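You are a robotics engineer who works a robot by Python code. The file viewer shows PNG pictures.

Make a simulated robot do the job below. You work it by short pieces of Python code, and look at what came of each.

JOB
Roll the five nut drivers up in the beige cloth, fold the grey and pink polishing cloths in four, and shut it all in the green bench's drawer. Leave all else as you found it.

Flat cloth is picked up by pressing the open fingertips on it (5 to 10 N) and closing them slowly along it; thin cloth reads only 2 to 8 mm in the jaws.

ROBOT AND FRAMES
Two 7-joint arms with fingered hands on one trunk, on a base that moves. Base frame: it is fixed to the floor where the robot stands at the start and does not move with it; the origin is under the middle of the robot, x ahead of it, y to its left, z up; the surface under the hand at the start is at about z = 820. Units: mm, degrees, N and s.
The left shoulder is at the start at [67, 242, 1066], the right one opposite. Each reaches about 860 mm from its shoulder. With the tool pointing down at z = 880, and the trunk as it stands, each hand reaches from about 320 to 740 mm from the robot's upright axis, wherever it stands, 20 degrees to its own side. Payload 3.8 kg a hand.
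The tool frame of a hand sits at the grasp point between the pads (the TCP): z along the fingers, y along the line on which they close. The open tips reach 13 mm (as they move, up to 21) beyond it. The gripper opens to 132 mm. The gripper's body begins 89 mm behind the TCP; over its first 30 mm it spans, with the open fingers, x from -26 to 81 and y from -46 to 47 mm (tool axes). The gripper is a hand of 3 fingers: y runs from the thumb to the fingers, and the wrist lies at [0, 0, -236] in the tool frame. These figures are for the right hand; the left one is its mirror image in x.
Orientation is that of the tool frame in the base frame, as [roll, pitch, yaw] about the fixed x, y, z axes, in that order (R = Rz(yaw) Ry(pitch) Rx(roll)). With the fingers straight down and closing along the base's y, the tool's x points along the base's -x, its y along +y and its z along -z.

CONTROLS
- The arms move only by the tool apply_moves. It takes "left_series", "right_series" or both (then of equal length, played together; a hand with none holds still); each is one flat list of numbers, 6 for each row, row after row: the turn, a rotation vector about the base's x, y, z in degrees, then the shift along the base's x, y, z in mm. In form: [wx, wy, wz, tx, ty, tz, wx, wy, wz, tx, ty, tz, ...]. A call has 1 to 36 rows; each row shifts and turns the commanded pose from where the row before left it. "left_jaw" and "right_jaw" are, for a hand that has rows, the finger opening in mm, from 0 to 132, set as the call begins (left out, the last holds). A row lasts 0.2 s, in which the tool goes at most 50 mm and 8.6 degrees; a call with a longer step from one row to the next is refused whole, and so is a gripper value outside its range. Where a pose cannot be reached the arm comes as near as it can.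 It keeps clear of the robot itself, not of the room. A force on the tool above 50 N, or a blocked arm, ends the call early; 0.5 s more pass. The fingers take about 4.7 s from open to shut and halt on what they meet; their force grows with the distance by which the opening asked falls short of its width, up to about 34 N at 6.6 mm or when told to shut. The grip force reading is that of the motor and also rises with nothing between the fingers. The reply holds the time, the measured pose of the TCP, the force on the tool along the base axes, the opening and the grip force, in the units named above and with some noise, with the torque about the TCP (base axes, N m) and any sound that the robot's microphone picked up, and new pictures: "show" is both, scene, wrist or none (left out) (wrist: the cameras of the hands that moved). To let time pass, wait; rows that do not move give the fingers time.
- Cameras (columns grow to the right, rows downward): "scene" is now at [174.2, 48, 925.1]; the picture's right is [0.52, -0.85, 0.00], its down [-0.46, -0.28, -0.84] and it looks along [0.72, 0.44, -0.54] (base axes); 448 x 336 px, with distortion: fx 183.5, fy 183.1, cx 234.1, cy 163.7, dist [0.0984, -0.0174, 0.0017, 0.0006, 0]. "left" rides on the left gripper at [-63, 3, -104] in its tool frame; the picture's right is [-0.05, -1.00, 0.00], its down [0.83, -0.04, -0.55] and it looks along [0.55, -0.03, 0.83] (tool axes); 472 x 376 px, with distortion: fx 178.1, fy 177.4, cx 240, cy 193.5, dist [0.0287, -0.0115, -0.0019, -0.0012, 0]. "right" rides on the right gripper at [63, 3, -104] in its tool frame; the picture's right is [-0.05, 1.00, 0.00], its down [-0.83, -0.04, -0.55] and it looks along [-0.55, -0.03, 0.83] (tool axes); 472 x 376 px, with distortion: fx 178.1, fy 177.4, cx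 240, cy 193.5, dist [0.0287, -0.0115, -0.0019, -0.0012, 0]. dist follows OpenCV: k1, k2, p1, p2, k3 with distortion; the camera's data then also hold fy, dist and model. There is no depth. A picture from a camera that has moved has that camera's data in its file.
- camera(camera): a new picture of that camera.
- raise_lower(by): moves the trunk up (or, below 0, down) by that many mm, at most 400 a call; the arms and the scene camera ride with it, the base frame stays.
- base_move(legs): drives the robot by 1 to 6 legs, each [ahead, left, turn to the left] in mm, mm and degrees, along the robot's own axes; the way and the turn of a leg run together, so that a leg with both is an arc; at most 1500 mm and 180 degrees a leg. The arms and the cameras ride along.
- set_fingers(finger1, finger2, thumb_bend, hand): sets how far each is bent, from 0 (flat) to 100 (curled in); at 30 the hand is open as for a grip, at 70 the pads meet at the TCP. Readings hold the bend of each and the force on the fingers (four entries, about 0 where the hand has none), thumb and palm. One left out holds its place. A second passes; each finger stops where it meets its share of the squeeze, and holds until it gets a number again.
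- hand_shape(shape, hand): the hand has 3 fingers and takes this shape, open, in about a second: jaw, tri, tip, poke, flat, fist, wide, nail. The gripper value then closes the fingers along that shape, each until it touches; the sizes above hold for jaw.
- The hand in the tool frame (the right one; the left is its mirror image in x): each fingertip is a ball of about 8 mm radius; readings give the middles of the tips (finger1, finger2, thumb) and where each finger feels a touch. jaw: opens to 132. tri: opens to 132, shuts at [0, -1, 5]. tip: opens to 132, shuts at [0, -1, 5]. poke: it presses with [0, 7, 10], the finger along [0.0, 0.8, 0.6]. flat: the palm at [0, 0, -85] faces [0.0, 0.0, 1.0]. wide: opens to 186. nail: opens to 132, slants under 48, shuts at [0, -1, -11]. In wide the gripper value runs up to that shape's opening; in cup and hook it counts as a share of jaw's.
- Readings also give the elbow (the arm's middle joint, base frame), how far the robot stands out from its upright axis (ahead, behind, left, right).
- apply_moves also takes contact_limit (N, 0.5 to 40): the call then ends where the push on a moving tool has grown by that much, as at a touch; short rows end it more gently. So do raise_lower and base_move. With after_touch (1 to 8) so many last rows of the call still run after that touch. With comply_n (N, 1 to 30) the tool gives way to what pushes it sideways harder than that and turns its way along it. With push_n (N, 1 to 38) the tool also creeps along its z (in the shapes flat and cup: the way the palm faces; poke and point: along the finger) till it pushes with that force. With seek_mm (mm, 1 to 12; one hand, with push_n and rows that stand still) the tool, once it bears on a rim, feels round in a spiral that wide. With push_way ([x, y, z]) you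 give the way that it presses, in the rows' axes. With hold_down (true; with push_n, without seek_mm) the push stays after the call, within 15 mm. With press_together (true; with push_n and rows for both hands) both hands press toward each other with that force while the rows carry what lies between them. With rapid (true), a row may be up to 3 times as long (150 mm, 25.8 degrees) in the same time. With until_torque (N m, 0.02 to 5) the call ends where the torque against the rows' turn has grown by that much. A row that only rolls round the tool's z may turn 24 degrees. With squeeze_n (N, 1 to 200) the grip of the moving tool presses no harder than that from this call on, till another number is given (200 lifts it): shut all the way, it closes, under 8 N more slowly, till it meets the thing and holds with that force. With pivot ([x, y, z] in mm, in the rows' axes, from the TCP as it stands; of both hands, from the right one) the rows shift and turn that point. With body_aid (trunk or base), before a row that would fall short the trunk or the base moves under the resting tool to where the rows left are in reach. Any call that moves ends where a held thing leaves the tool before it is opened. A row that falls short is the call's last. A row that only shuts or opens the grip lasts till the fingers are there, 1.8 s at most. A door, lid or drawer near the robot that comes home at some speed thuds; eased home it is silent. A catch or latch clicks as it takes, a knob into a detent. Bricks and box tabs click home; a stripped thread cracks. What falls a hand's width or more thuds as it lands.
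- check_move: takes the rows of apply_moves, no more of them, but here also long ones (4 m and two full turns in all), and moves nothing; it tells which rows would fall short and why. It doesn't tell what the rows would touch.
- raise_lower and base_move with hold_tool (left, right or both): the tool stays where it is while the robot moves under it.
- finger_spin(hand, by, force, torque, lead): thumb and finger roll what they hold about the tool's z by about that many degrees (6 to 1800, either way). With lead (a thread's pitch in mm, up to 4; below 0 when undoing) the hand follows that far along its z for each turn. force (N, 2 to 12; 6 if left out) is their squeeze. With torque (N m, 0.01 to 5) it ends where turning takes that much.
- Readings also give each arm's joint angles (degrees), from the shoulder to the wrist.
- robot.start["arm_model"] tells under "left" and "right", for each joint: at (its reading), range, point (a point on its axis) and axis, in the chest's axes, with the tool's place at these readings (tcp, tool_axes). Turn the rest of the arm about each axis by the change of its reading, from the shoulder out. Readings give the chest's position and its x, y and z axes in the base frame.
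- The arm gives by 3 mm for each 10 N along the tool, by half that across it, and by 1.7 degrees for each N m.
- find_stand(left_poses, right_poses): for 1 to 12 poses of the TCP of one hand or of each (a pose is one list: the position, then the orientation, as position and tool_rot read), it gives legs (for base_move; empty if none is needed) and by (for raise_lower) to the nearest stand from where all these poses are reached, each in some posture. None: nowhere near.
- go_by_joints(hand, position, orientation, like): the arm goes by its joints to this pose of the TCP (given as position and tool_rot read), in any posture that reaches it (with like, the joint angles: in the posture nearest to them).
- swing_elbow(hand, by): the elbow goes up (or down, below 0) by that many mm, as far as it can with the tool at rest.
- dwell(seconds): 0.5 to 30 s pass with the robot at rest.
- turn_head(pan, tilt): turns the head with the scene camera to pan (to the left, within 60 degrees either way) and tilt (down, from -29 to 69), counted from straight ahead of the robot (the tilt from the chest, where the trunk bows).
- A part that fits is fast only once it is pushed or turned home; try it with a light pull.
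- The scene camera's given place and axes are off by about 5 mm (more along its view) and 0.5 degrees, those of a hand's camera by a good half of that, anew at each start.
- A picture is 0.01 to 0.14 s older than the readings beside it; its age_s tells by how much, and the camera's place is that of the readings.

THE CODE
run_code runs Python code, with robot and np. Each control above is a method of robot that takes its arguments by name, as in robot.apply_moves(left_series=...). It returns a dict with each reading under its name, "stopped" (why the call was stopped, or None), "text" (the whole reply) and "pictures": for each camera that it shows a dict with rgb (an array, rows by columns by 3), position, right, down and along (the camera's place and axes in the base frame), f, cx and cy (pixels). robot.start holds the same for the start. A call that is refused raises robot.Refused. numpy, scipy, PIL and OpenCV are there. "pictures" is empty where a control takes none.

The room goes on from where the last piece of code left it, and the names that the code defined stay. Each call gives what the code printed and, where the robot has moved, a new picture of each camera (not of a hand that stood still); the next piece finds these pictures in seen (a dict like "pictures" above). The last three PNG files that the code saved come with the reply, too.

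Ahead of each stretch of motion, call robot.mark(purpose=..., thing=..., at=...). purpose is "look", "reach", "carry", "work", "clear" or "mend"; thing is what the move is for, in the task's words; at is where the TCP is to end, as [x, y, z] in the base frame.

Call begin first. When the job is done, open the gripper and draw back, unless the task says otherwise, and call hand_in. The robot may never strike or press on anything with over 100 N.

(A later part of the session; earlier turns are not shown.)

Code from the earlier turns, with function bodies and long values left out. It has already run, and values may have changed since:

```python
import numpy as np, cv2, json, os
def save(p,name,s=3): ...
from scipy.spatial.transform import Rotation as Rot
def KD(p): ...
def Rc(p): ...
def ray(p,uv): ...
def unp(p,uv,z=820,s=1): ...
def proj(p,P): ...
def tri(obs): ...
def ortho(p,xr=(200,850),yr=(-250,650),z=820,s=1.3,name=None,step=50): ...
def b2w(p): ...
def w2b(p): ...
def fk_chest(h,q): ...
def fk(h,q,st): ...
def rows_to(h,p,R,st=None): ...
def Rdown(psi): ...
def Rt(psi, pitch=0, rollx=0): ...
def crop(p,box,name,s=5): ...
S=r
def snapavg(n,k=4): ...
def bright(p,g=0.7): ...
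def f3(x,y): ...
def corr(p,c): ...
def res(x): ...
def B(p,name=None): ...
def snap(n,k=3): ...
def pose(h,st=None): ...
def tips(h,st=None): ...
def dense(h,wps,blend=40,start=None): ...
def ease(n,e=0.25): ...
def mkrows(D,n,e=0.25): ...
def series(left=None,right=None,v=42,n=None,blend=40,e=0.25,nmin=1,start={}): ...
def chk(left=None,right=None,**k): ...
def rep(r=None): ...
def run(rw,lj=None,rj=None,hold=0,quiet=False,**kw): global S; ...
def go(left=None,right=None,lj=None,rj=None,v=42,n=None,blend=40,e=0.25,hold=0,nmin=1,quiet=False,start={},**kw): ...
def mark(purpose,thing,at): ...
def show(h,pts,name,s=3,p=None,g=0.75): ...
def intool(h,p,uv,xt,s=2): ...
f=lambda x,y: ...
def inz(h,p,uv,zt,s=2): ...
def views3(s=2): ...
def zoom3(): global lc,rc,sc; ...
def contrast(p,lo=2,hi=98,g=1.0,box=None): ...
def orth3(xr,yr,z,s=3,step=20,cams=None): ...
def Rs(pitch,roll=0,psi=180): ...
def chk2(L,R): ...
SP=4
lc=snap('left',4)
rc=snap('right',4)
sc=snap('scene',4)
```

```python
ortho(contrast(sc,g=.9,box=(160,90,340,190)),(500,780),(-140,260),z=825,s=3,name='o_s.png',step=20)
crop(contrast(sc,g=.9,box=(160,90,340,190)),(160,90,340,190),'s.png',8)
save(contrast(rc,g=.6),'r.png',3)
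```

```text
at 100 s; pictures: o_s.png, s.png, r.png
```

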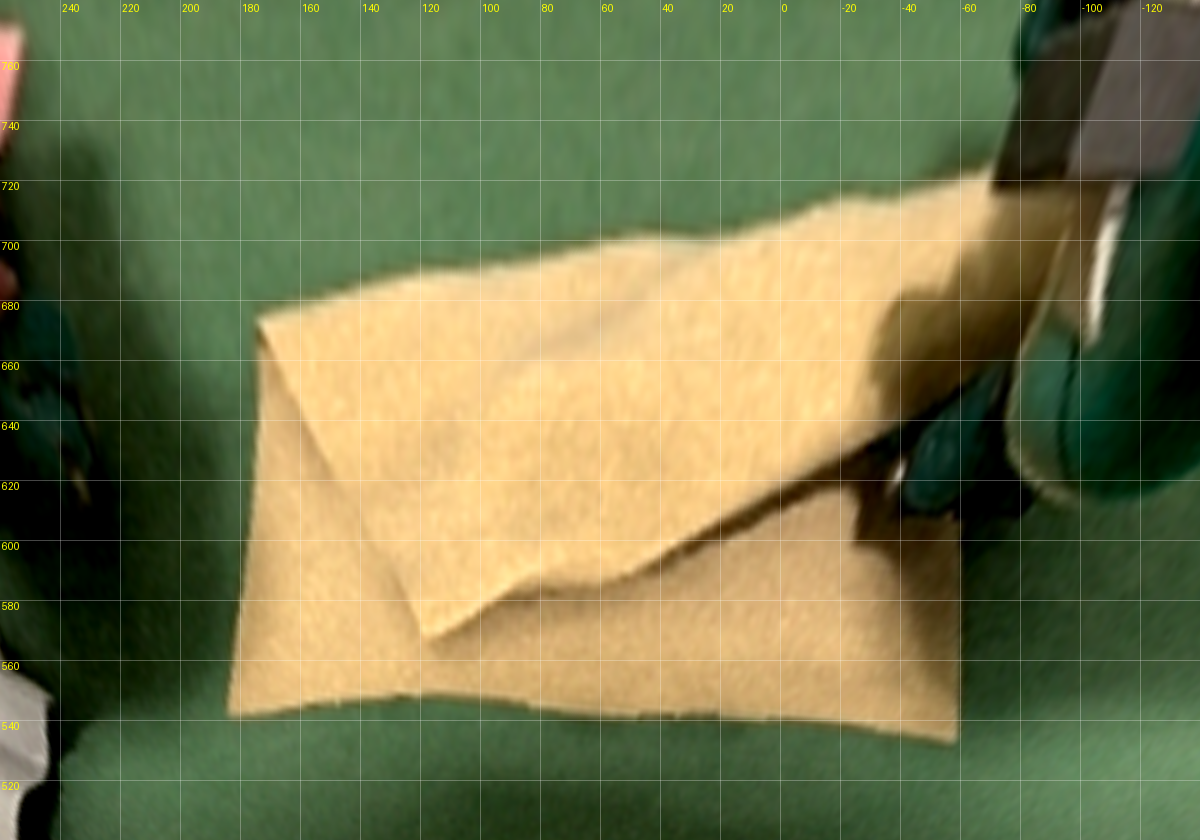

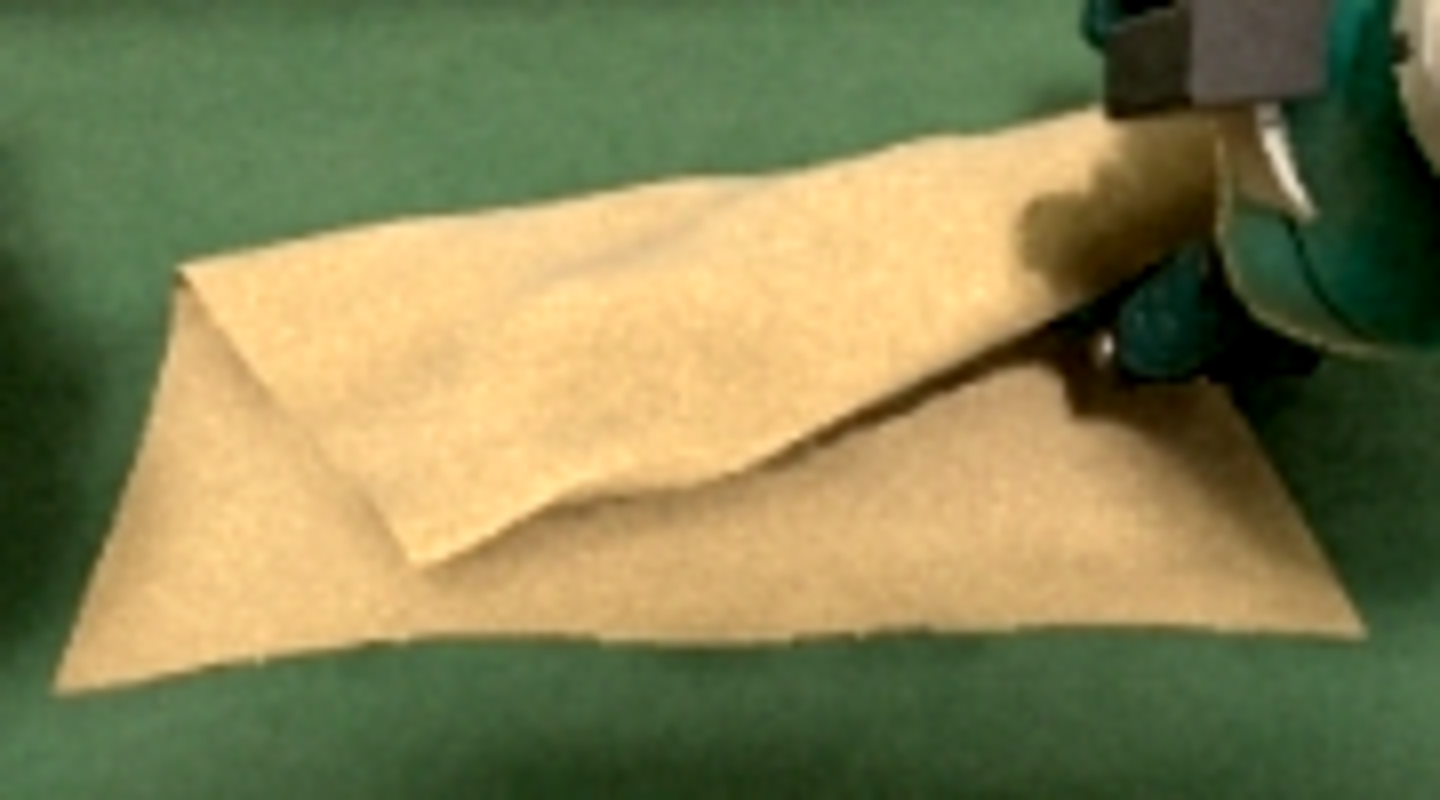

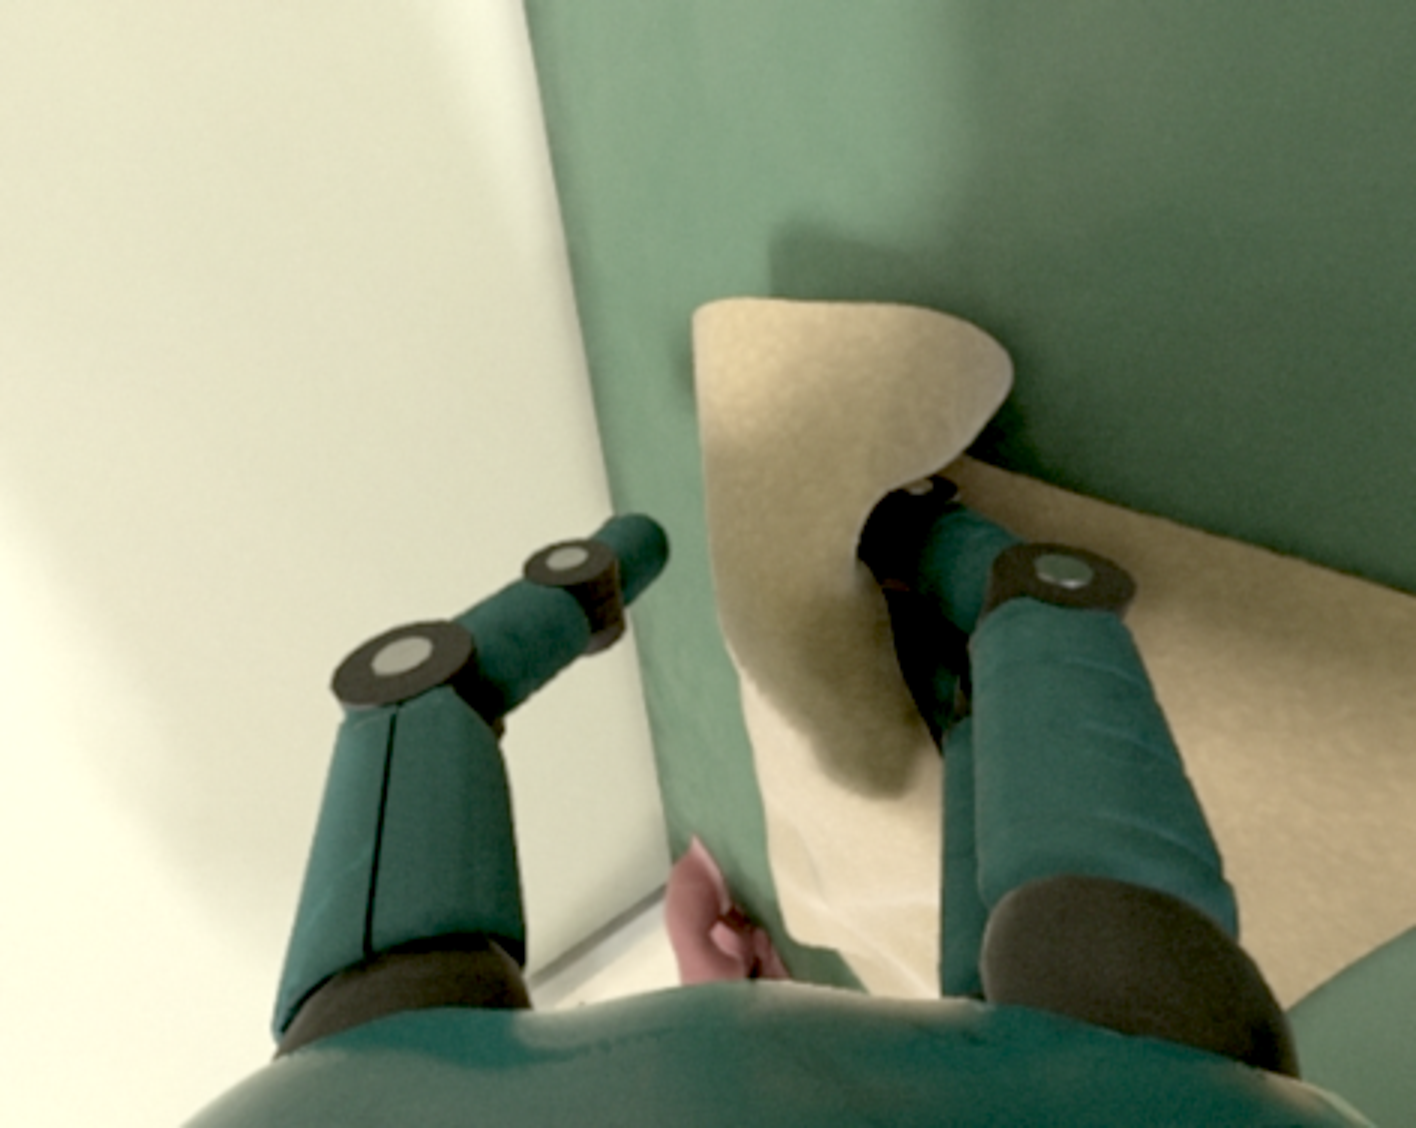

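```python
def Ry(yaw,pitch,roll=0): return Rot.from_euler('z',yaw,degrees=True).as_matrix()@Rs(pitch,roll)
mark("mend","beige cloth with the nut drivers",[622,62,890])
W=[([645,235,905],Rs(42,0)),([622,70,895],Ry(20,8,-6))]
print(chk(left=W))
go(left=W,lj=96,v=32,blend=50)
lc=snap('left',4);rc=snap('right',4);sc=snap('scene',4)
save(contrast(lc,g=.9),'l.png',3);ortho(contrast(lc,g=1.1),(520,760),(-100,220),z=832,s=3,name='o_l.png',step=20)
```

```text
every row is in reach
t 103.6 stopped: None {}
  left [622.7  70.2 895.2] z [ 0.16 -0.06 -0.98] y [-0.93 -0.34 -0.13] F [-0.2  0.2  0.5] open 93.3 grip 0.1 ff [0.0, 0.0, 0.1, 0.0, 0.0, 0.0] tipz [882.  883.4 898.8] q [109, 27, -104, 93, -86, 56, 106]
  right [654.9 -42.5 862.9] z [ 0.83 -0.   -0.56] y [-0.56 -0.   -0.83] F [-0.   0.3 -1. ] open 26.3 grip 0.1 ff [0.0, 0.0, 0.0, 0.1, 0.0, 0.1] tipz [843.1 842.6 879. ] q [62, 52, -85, 125, 2, -82, -79]
at 104 s; pictures: scene, left, l.png, o_l.png
```

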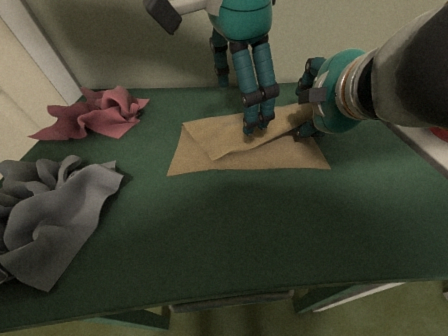

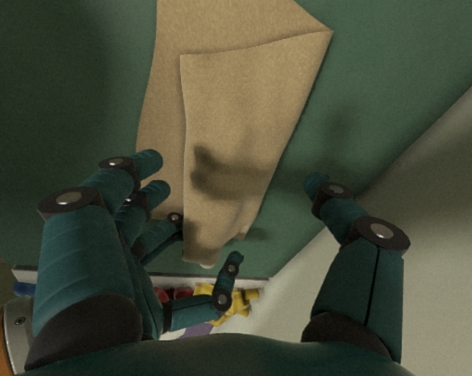

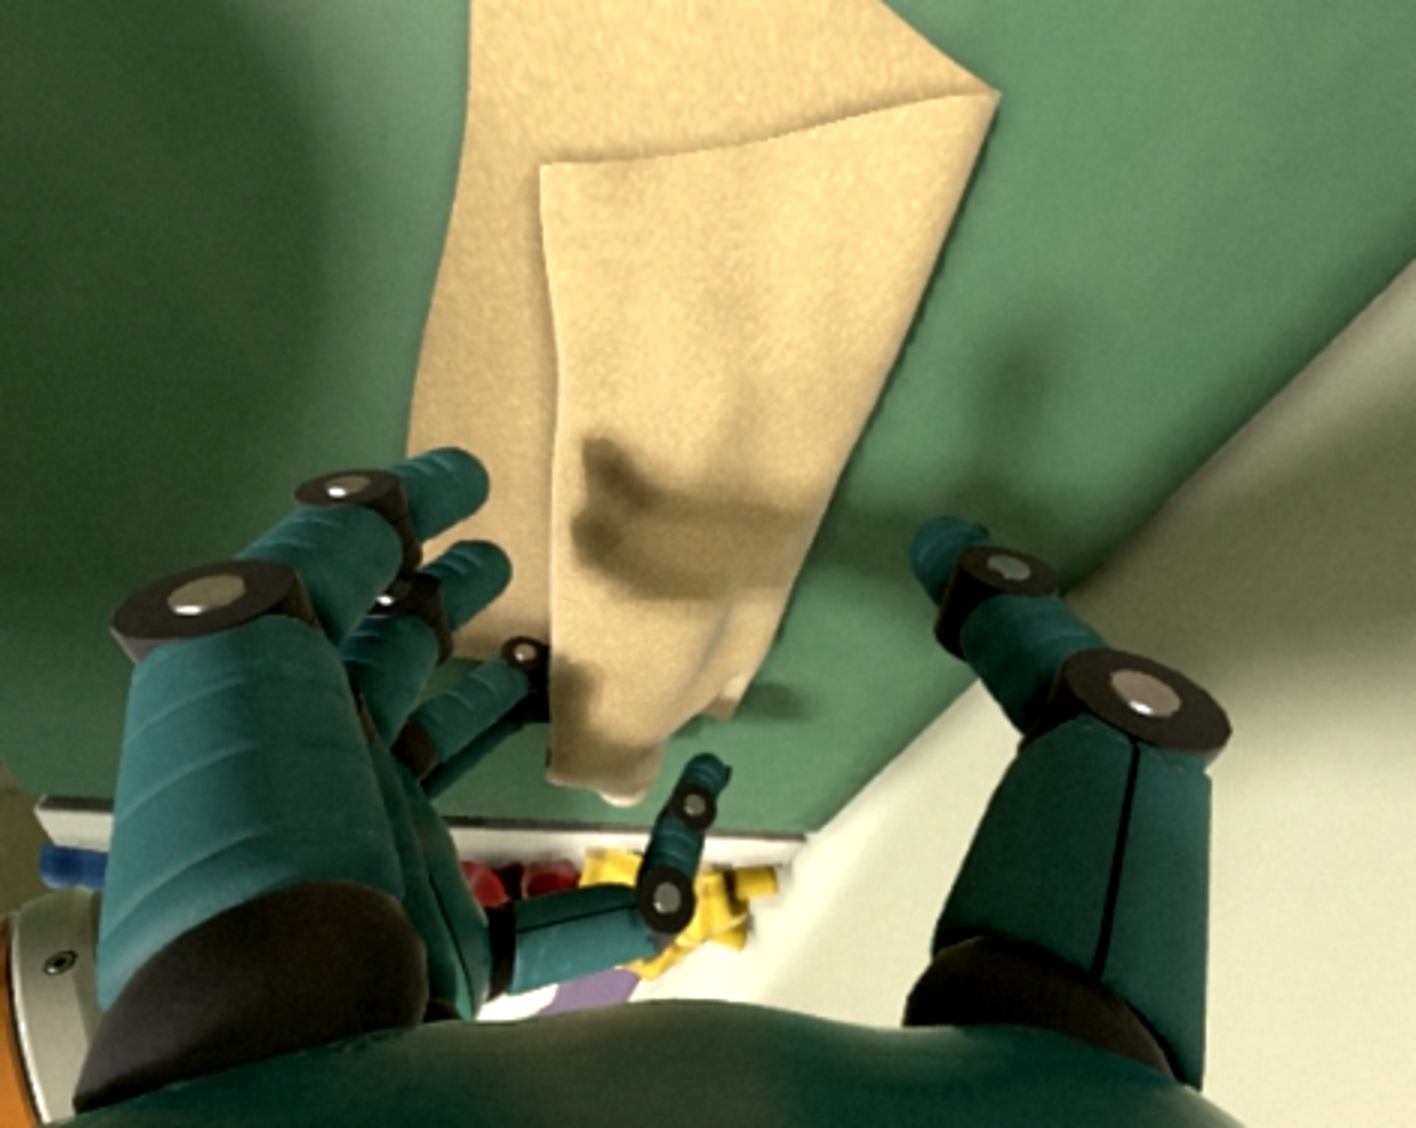

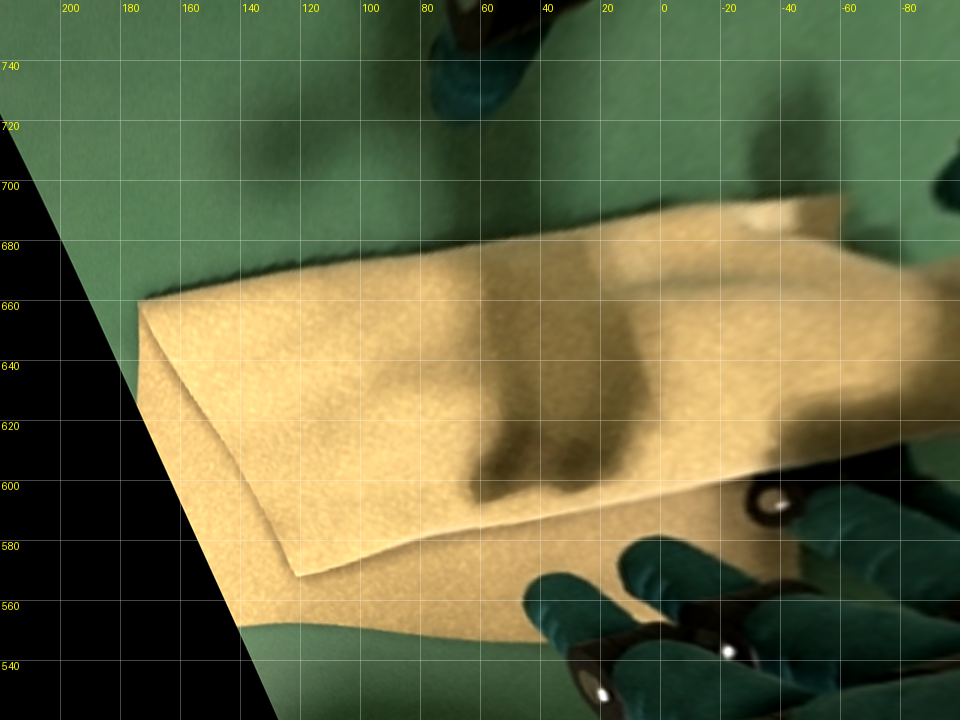

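```python
mark("mend","beige cloth with the nut drivers",[616,54,836])
RL=Ry(16,2,-5)
W=[([617,56,862],RL),[616,54,836]]
print(chk(left=W))
go(left=W,lj=72,v=14,blend=15)
lc=snap('left',3);crop(contrast(lc,g=.8),(110,40,370,330),'l0.png',3)
run({'left':np.zeros((6,6))},lj=14,squeeze_n=8)
lc=snap('left',3);rc=snap('right',3);sc=snap('scene',4)
crop(contrast(lc,g=.8),(110,0,370,330),'l.png',3);crop(contrast(sc,g=.9,box=(160,90,340,190)),(150,80,350,190),'s.png',6)
```

```text
every row is in reach
t 105.3 stopped: None {}
  left [615.9  52.4 840.3] z [ 0.07 -0.07 -1.  ] y [-0.96 -0.27 -0.05] F [-2.1  0.1  9.5] open 69.4 grip 0.0 ff [0.0, 0.0, 0.0, 0.0, 0.3, 0.0] tipz [832.2 834.  839. ] q [102, 21, -104, 84, -84, 56, 97]
  right [654.1 -42.6 862.6] z [ 0.83 -0.   -0.56] y [-0.56 -0.   -0.83] F [ 0.1 -0.  -1.1] open 25.4 grip 0.0 ff [0.1, 0.1, 0.0, 0.0, 0.1, 0.0] tipz [842.8 841.5 878.7] q [62, 52, -85, 125, 2, -82, -79]
t 107.8 stopped: None {}
  left [616.6  53.5 837.7] z [ 0.06 -0.07 -1.  ] y [-0.96 -0.27 -0.04] F [-0.1 -0.4  4.8] open 33.0 grip 5.3 ff [0.0, 0.1, 0.0, 0.0, 0.3, 0.0] tipz [832.5 833.4 835.7] q [102, 21, -104, 83, -83, 56, 96]
  right [655.  -42.6 862.7] z [ 0.83 -0.   -0.56] y [-0.56 -0.   -0.83] F [ 0.5  0.3 -1.4] open 25.7 grip 0.1 ff [0.0, 0.0, 0.0, 0.0, 0.0, 0.0] tipz [842.9 843.  878.8] q [62, 52, -85, 125, 2, -82, -79]
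at 108 s; pictures: scene, left, l0.png, l.png, s.png
```

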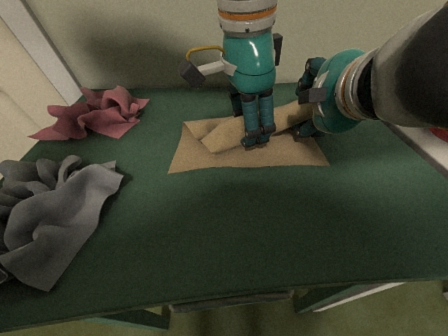

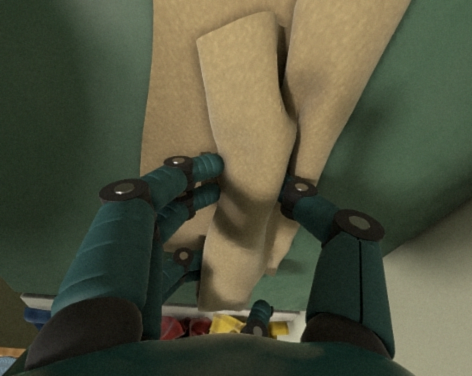

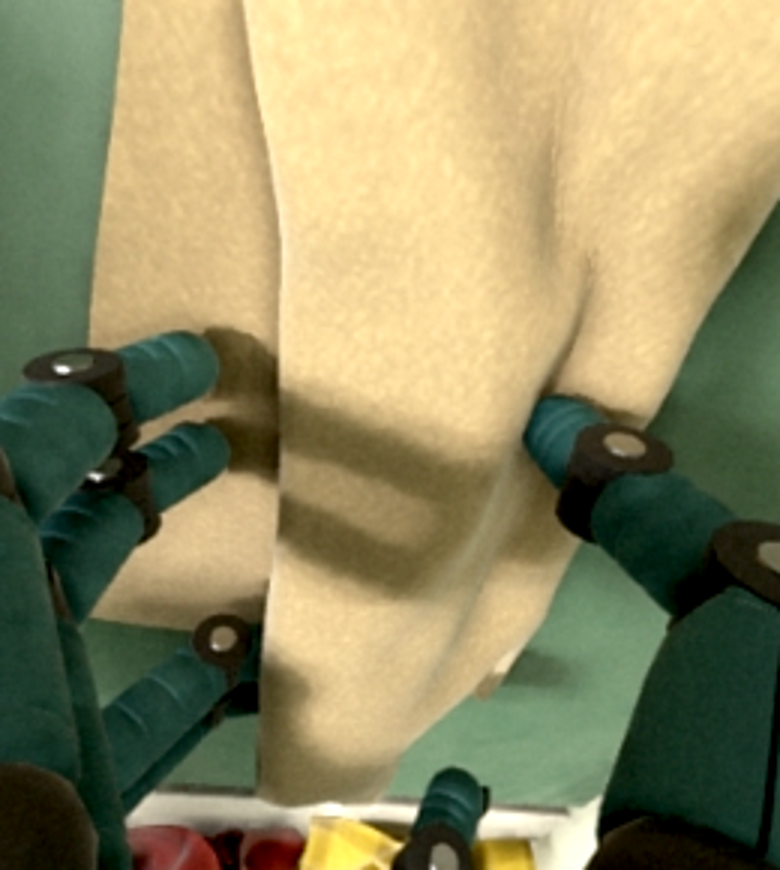

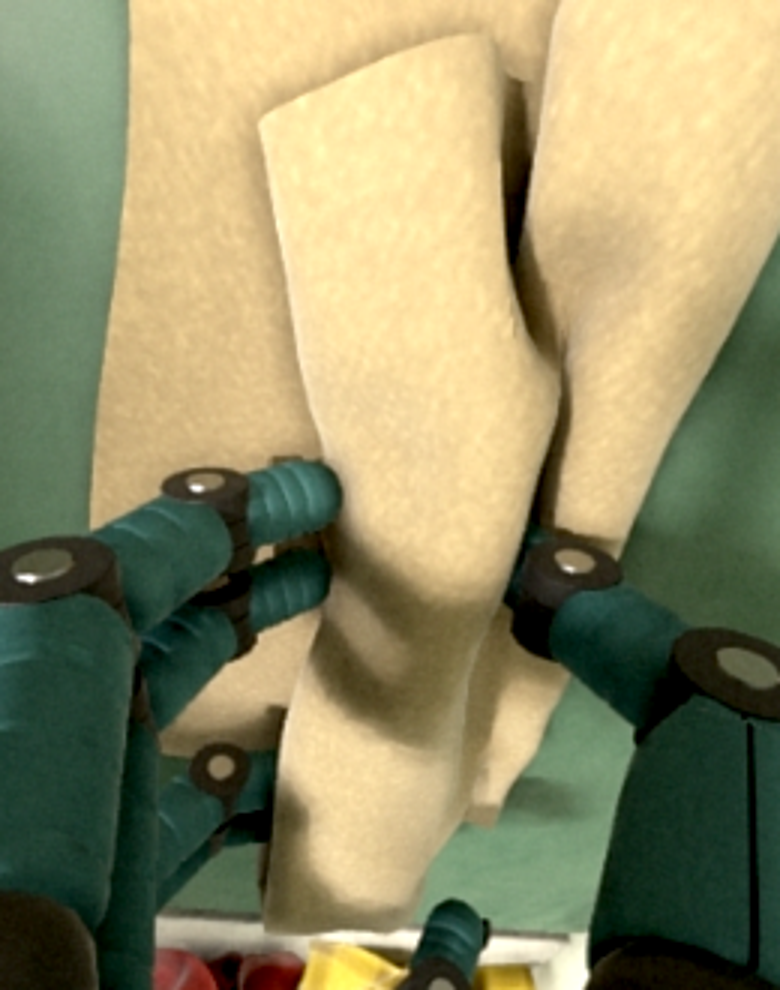

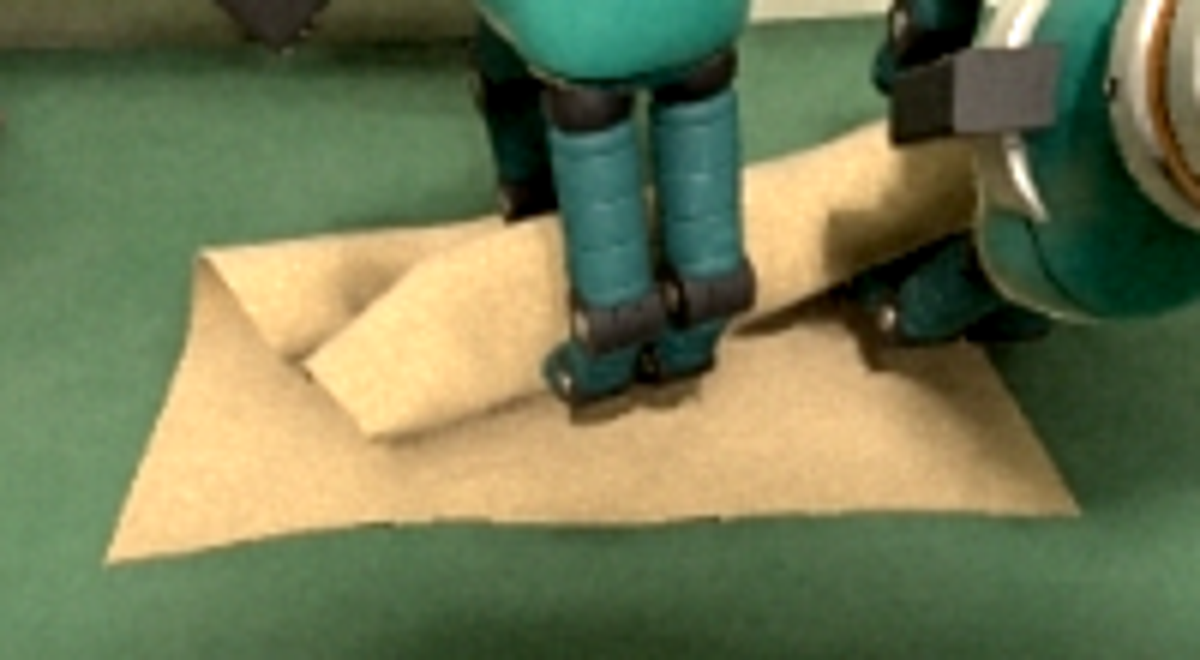

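```python
mark("mend","beige cloth with the nut drivers",[648,95,846])
WL=[[617,54,845],([650,96,846],Ry(-4,3,-5))];WR=[[655,-42,864],([642,-2,864],Ry(-16,52,0))]
print(chk(left=WL,right=WR,v=10))
go(left=WL,right=WR,v=9,blend=10,squeeze_n=10)
lc=snap('left',3);rc=snap('right',3);sc=snap('scene',4)
save(contrast(lc,g=.8),'l.png',2);save(contrast(rc,g=.8),'r.png',2);crop(contrast(sc,g=.9,box=(160,90,340,190)),(130,70,350,190),'s.png',6)
```

```text
every row is in reach
t 110.5 stopped: None {}
  left [650.1  95.9 845.7] z [ 0.04 -0.09 -0.99] y [-1.    0.07 -0.05] F [-1.1  0.4  2.7] open 13.3 grip 1.2 ff [0.1, 1.9, 0.0, 0.0, 0.1, 0.0] tipz [838.7 841.7 843.7] q [99, 28, -102, 81, -81, 57, 66]
  right [641.8  -1.4 864.6] z [ 0.76 -0.22 -0.62] y [-0.59  0.17 -0.79] F [ 0.1 -0.6 -1. ] open 25.7 grip 0.0 ff [0.2, 0.0, 0.1, 0.0, 0.0, 0.1] tipz [845.4 844.7 879.7] q [63, 36, -79, 118, 10, -104, -74]
at 111 s; pictures: scene, right, left, l.png, r.png, s.png
```

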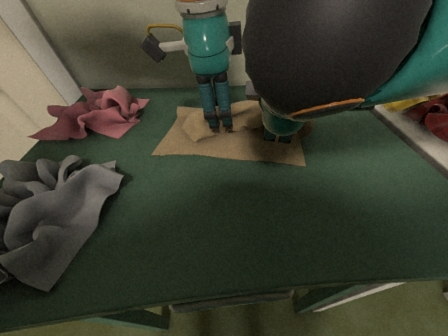

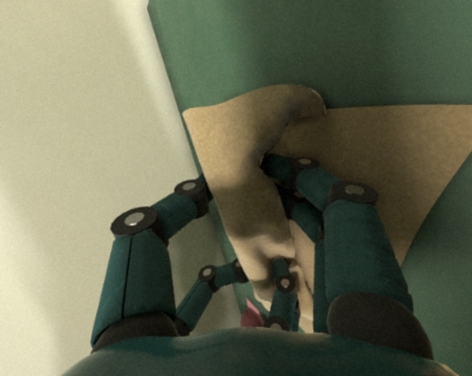

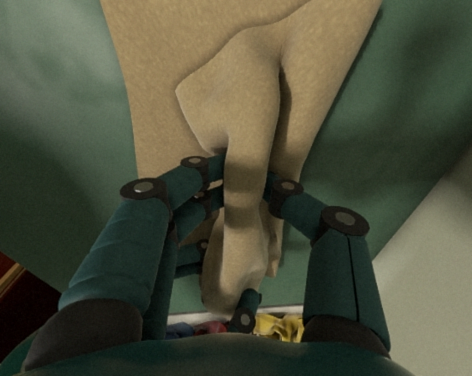

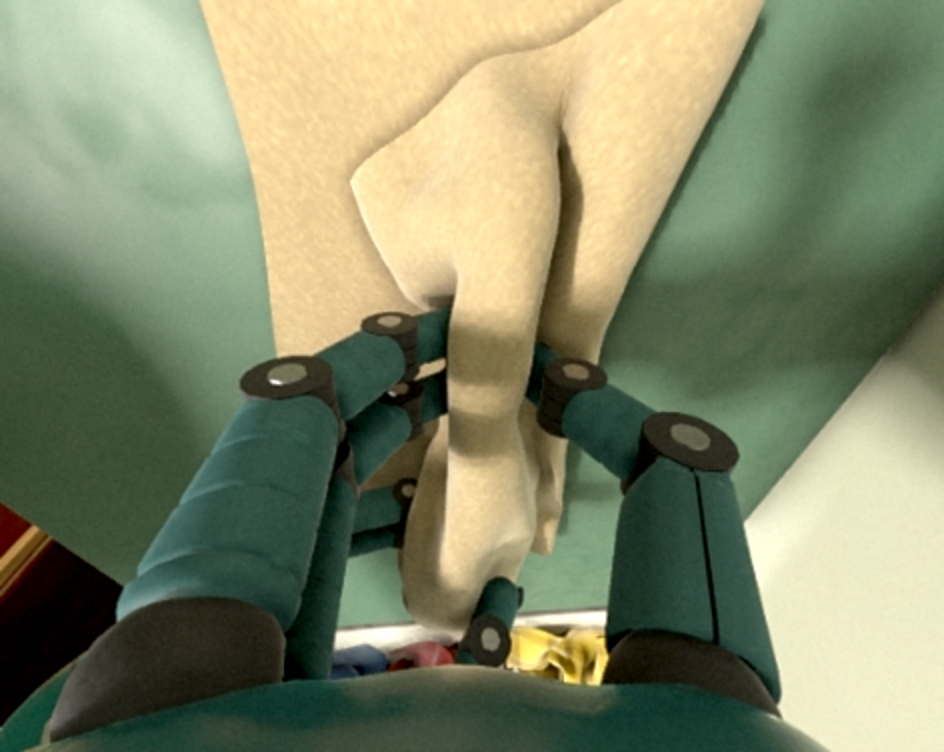

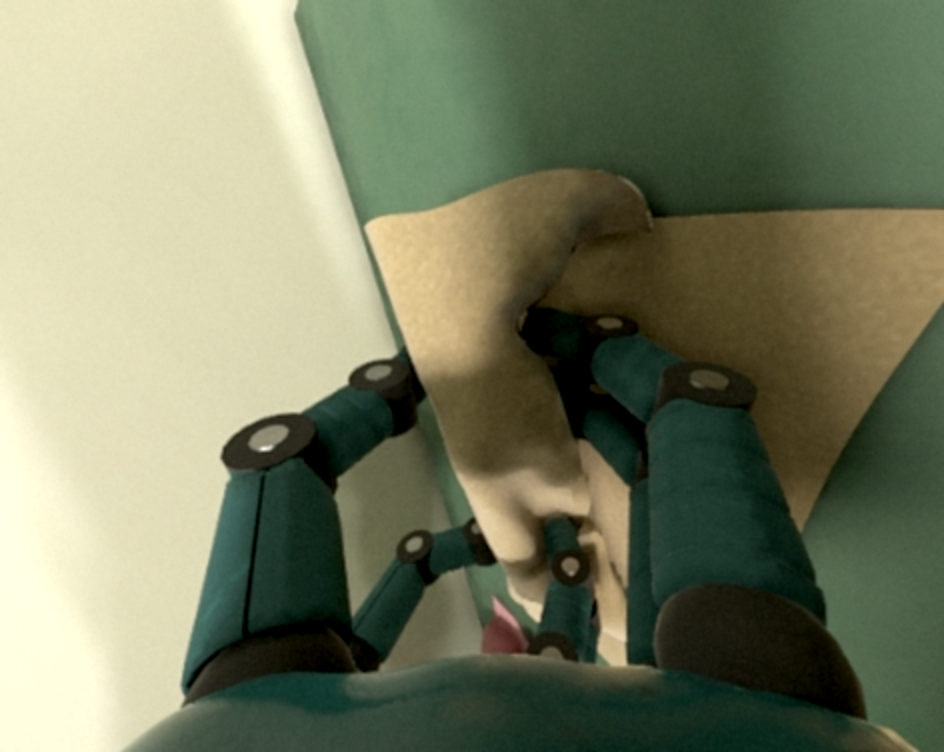

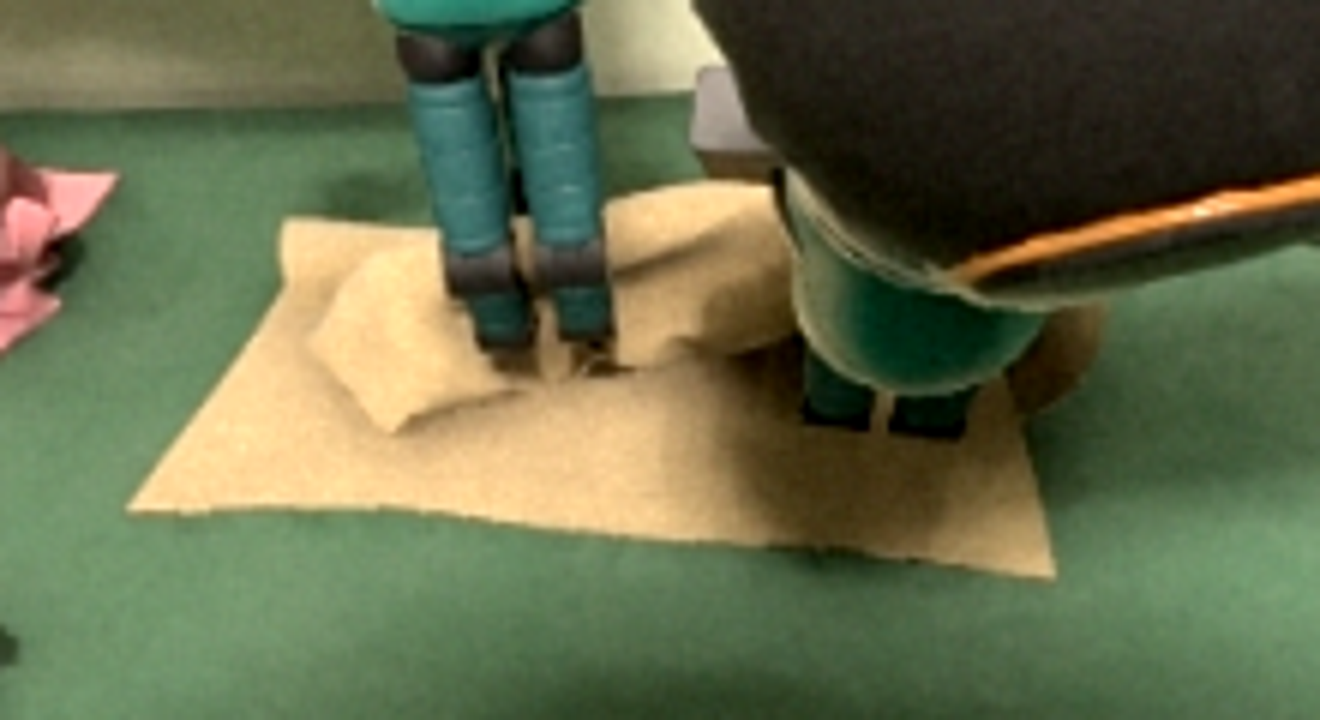

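```python
mark("clear","beige cloth with the nut drivers",[590,10,900])
pl,Rl=pose('left');pr,Rr=pose('right')
go(left=[pl+[0,0,2]],right=[([628,2,852],Ry(-12,32,0)),([606,6,846],Ry(-8,15,0))],lj=40,rj=44,v=12,blend=10,quiet=True)
go(left=[[650,98,880],([610,200,925],Rs(0,0))],right=[[590,8,862],([580,-10,925],Rs(0,0))],lj=34,rj=34,v=26,blend=30)
lc=snap('left',3);rc=snap('right',3);sc=snap('scene',4)
orth3((480,780),(-140,260),825,s=3)
```

```text
t 117.7 stopped: None {}
  left [609.2 200.3 925.3] z [ 0.  0. -1.] y [-1.  0.  0.] F [0.2 0.4 0.1] open 33.1 grip 0.1 ff [0.0, 0.0, 0.1, 0.0, 0.0, 0.0] tipz [920.3 920.4 921.3] q [107, 47, -103, 102, -77, 64, 71]
  right [580.7 -10.  924.4] z [ 0.  0. -1.] y [-1.  0. -0.] F [-0.3  0.2 -0.2] open 35.1 grip 0.0 ff [0.0, 0.1, 0.1, 0.1, 0.0, 0.0] tipz [919.9 919.5 921.4] q [69, 46, -55, 110, 78, -101, -106]
at 118 s; pictures: scene, right, left, o_l.png, o_r.png, o_s.png
```

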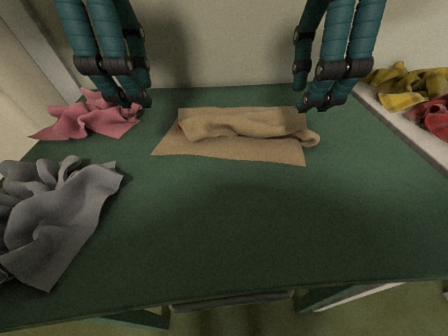

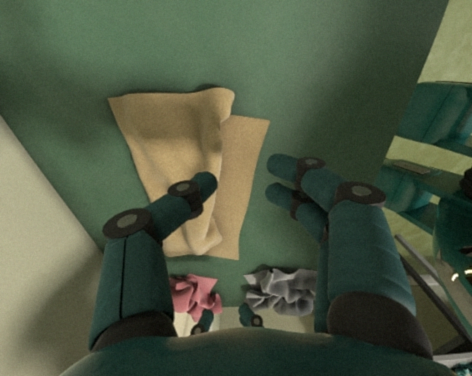

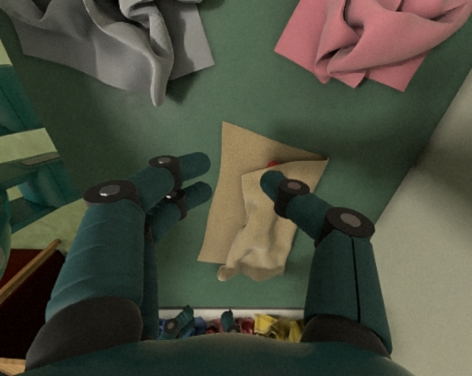

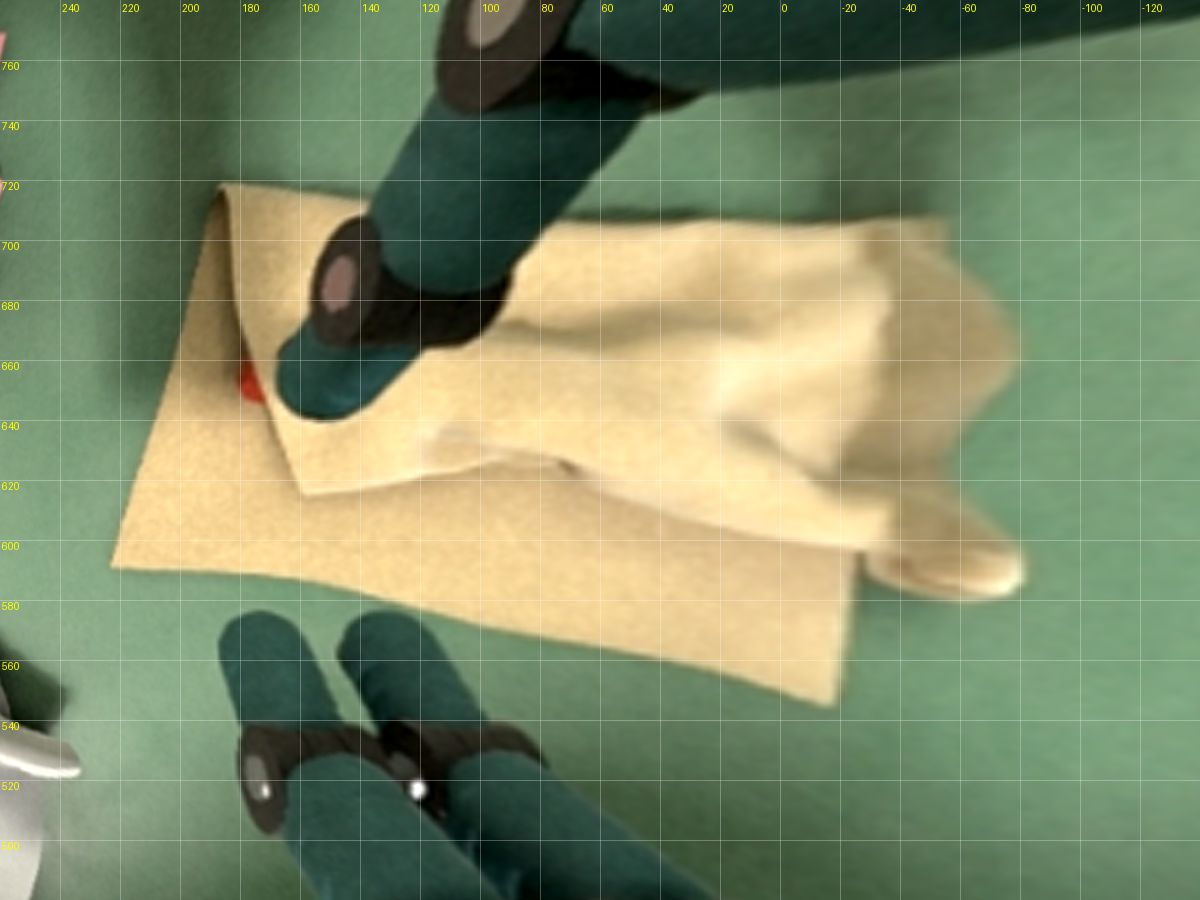

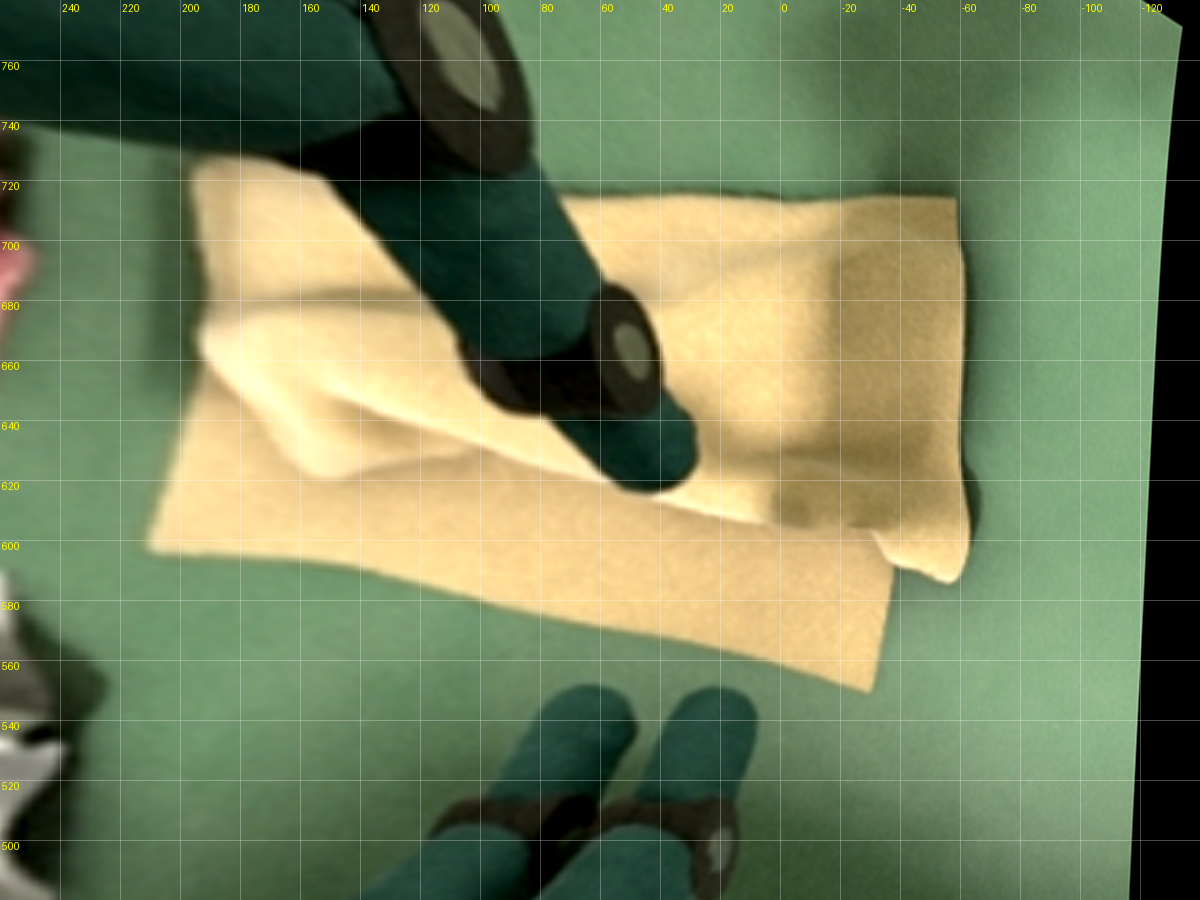

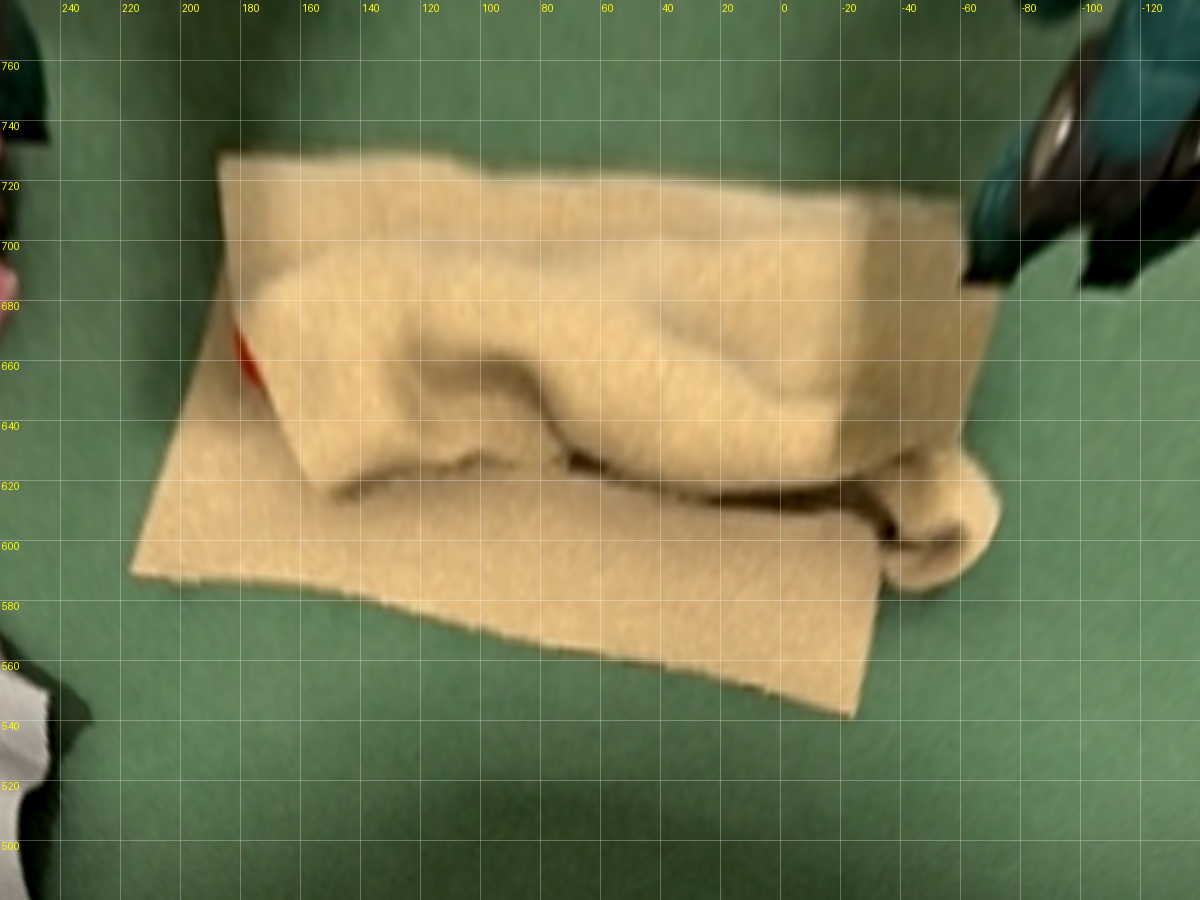

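```python
def pinch(L=None,R=None,opening=20,shiftL=(0,0),shiftR=(0,0),f=6,hz=0,v=24):
    # L,R = (u,v,Rmatrix); press the open tips on the cloth and close slowly
    W={};zc={'left':835.0,'right':833.5}
    for h,a in(('left',L),('right',R)):
        if a is not None: W[h]=[([a[0],a[1],zc[h]+22+hz],a[2]),[a[0],a[1],zc[h]+hz]]
    go(**W,lj=opening if L is not None else None,rj=opening if R is not None else None,v=v,blend=20,quiet=True)
    run({h:np.zeros((3,6)) for h in W},push_n=f,quiet=True)
    n=max(3,int(round(opening/5.5)))
    sh={'left':shiftL,'right':shiftR}
    run({h:np.tile(np.r_[0,0,0,b2w([sh[h][0]/n,sh[h][1]/n,0])],(n,1)) for h in W},lj=0 if L is not None else None,rj=0 if R is not None else None,push_n=f,squeeze_n=20,hold=2)
mark("mend","loose end of the beige cloth",[577,-5,831])
Rp=Ry(-10.6,-1.5,0)
pinch((609,193,Rp),(577,-4.5,Rp),opening=20,shiftL=(8,-1.5),shiftR=(8,-1.5))
zoom3()
```

```text
t 122.0 stopped: None {}
  left [616.9 189.7 834.3] z [-0.03 -0.   -1.  ] y [-0.98  0.18  0.02] F [-1.3 -0.4  7.2] open 0.0 grip 20.2 ff [0.1, 0.0, 0.0, 0.1, 0.0, 0.0] tipz [829.2 828.7 829.5] q [97, 39, -105, 93, -83, 60, 59]
  right [584.2  -5.4 832.7] z [-0.02  0.01 -1.  ] y [-0.98  0.19  0.02] F [-0.9  1.   6.4] open 0.0 grip 19.7 ff [0.0, 0.1, 0.1, 0.0, 0.0, 0.0] tipz [826.8 826.5 829.1] q [62, 41, -60, 103, 69, -93, -100]
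at 122 s; pictures: scene, right, left, l.png, r.png, s.png
```

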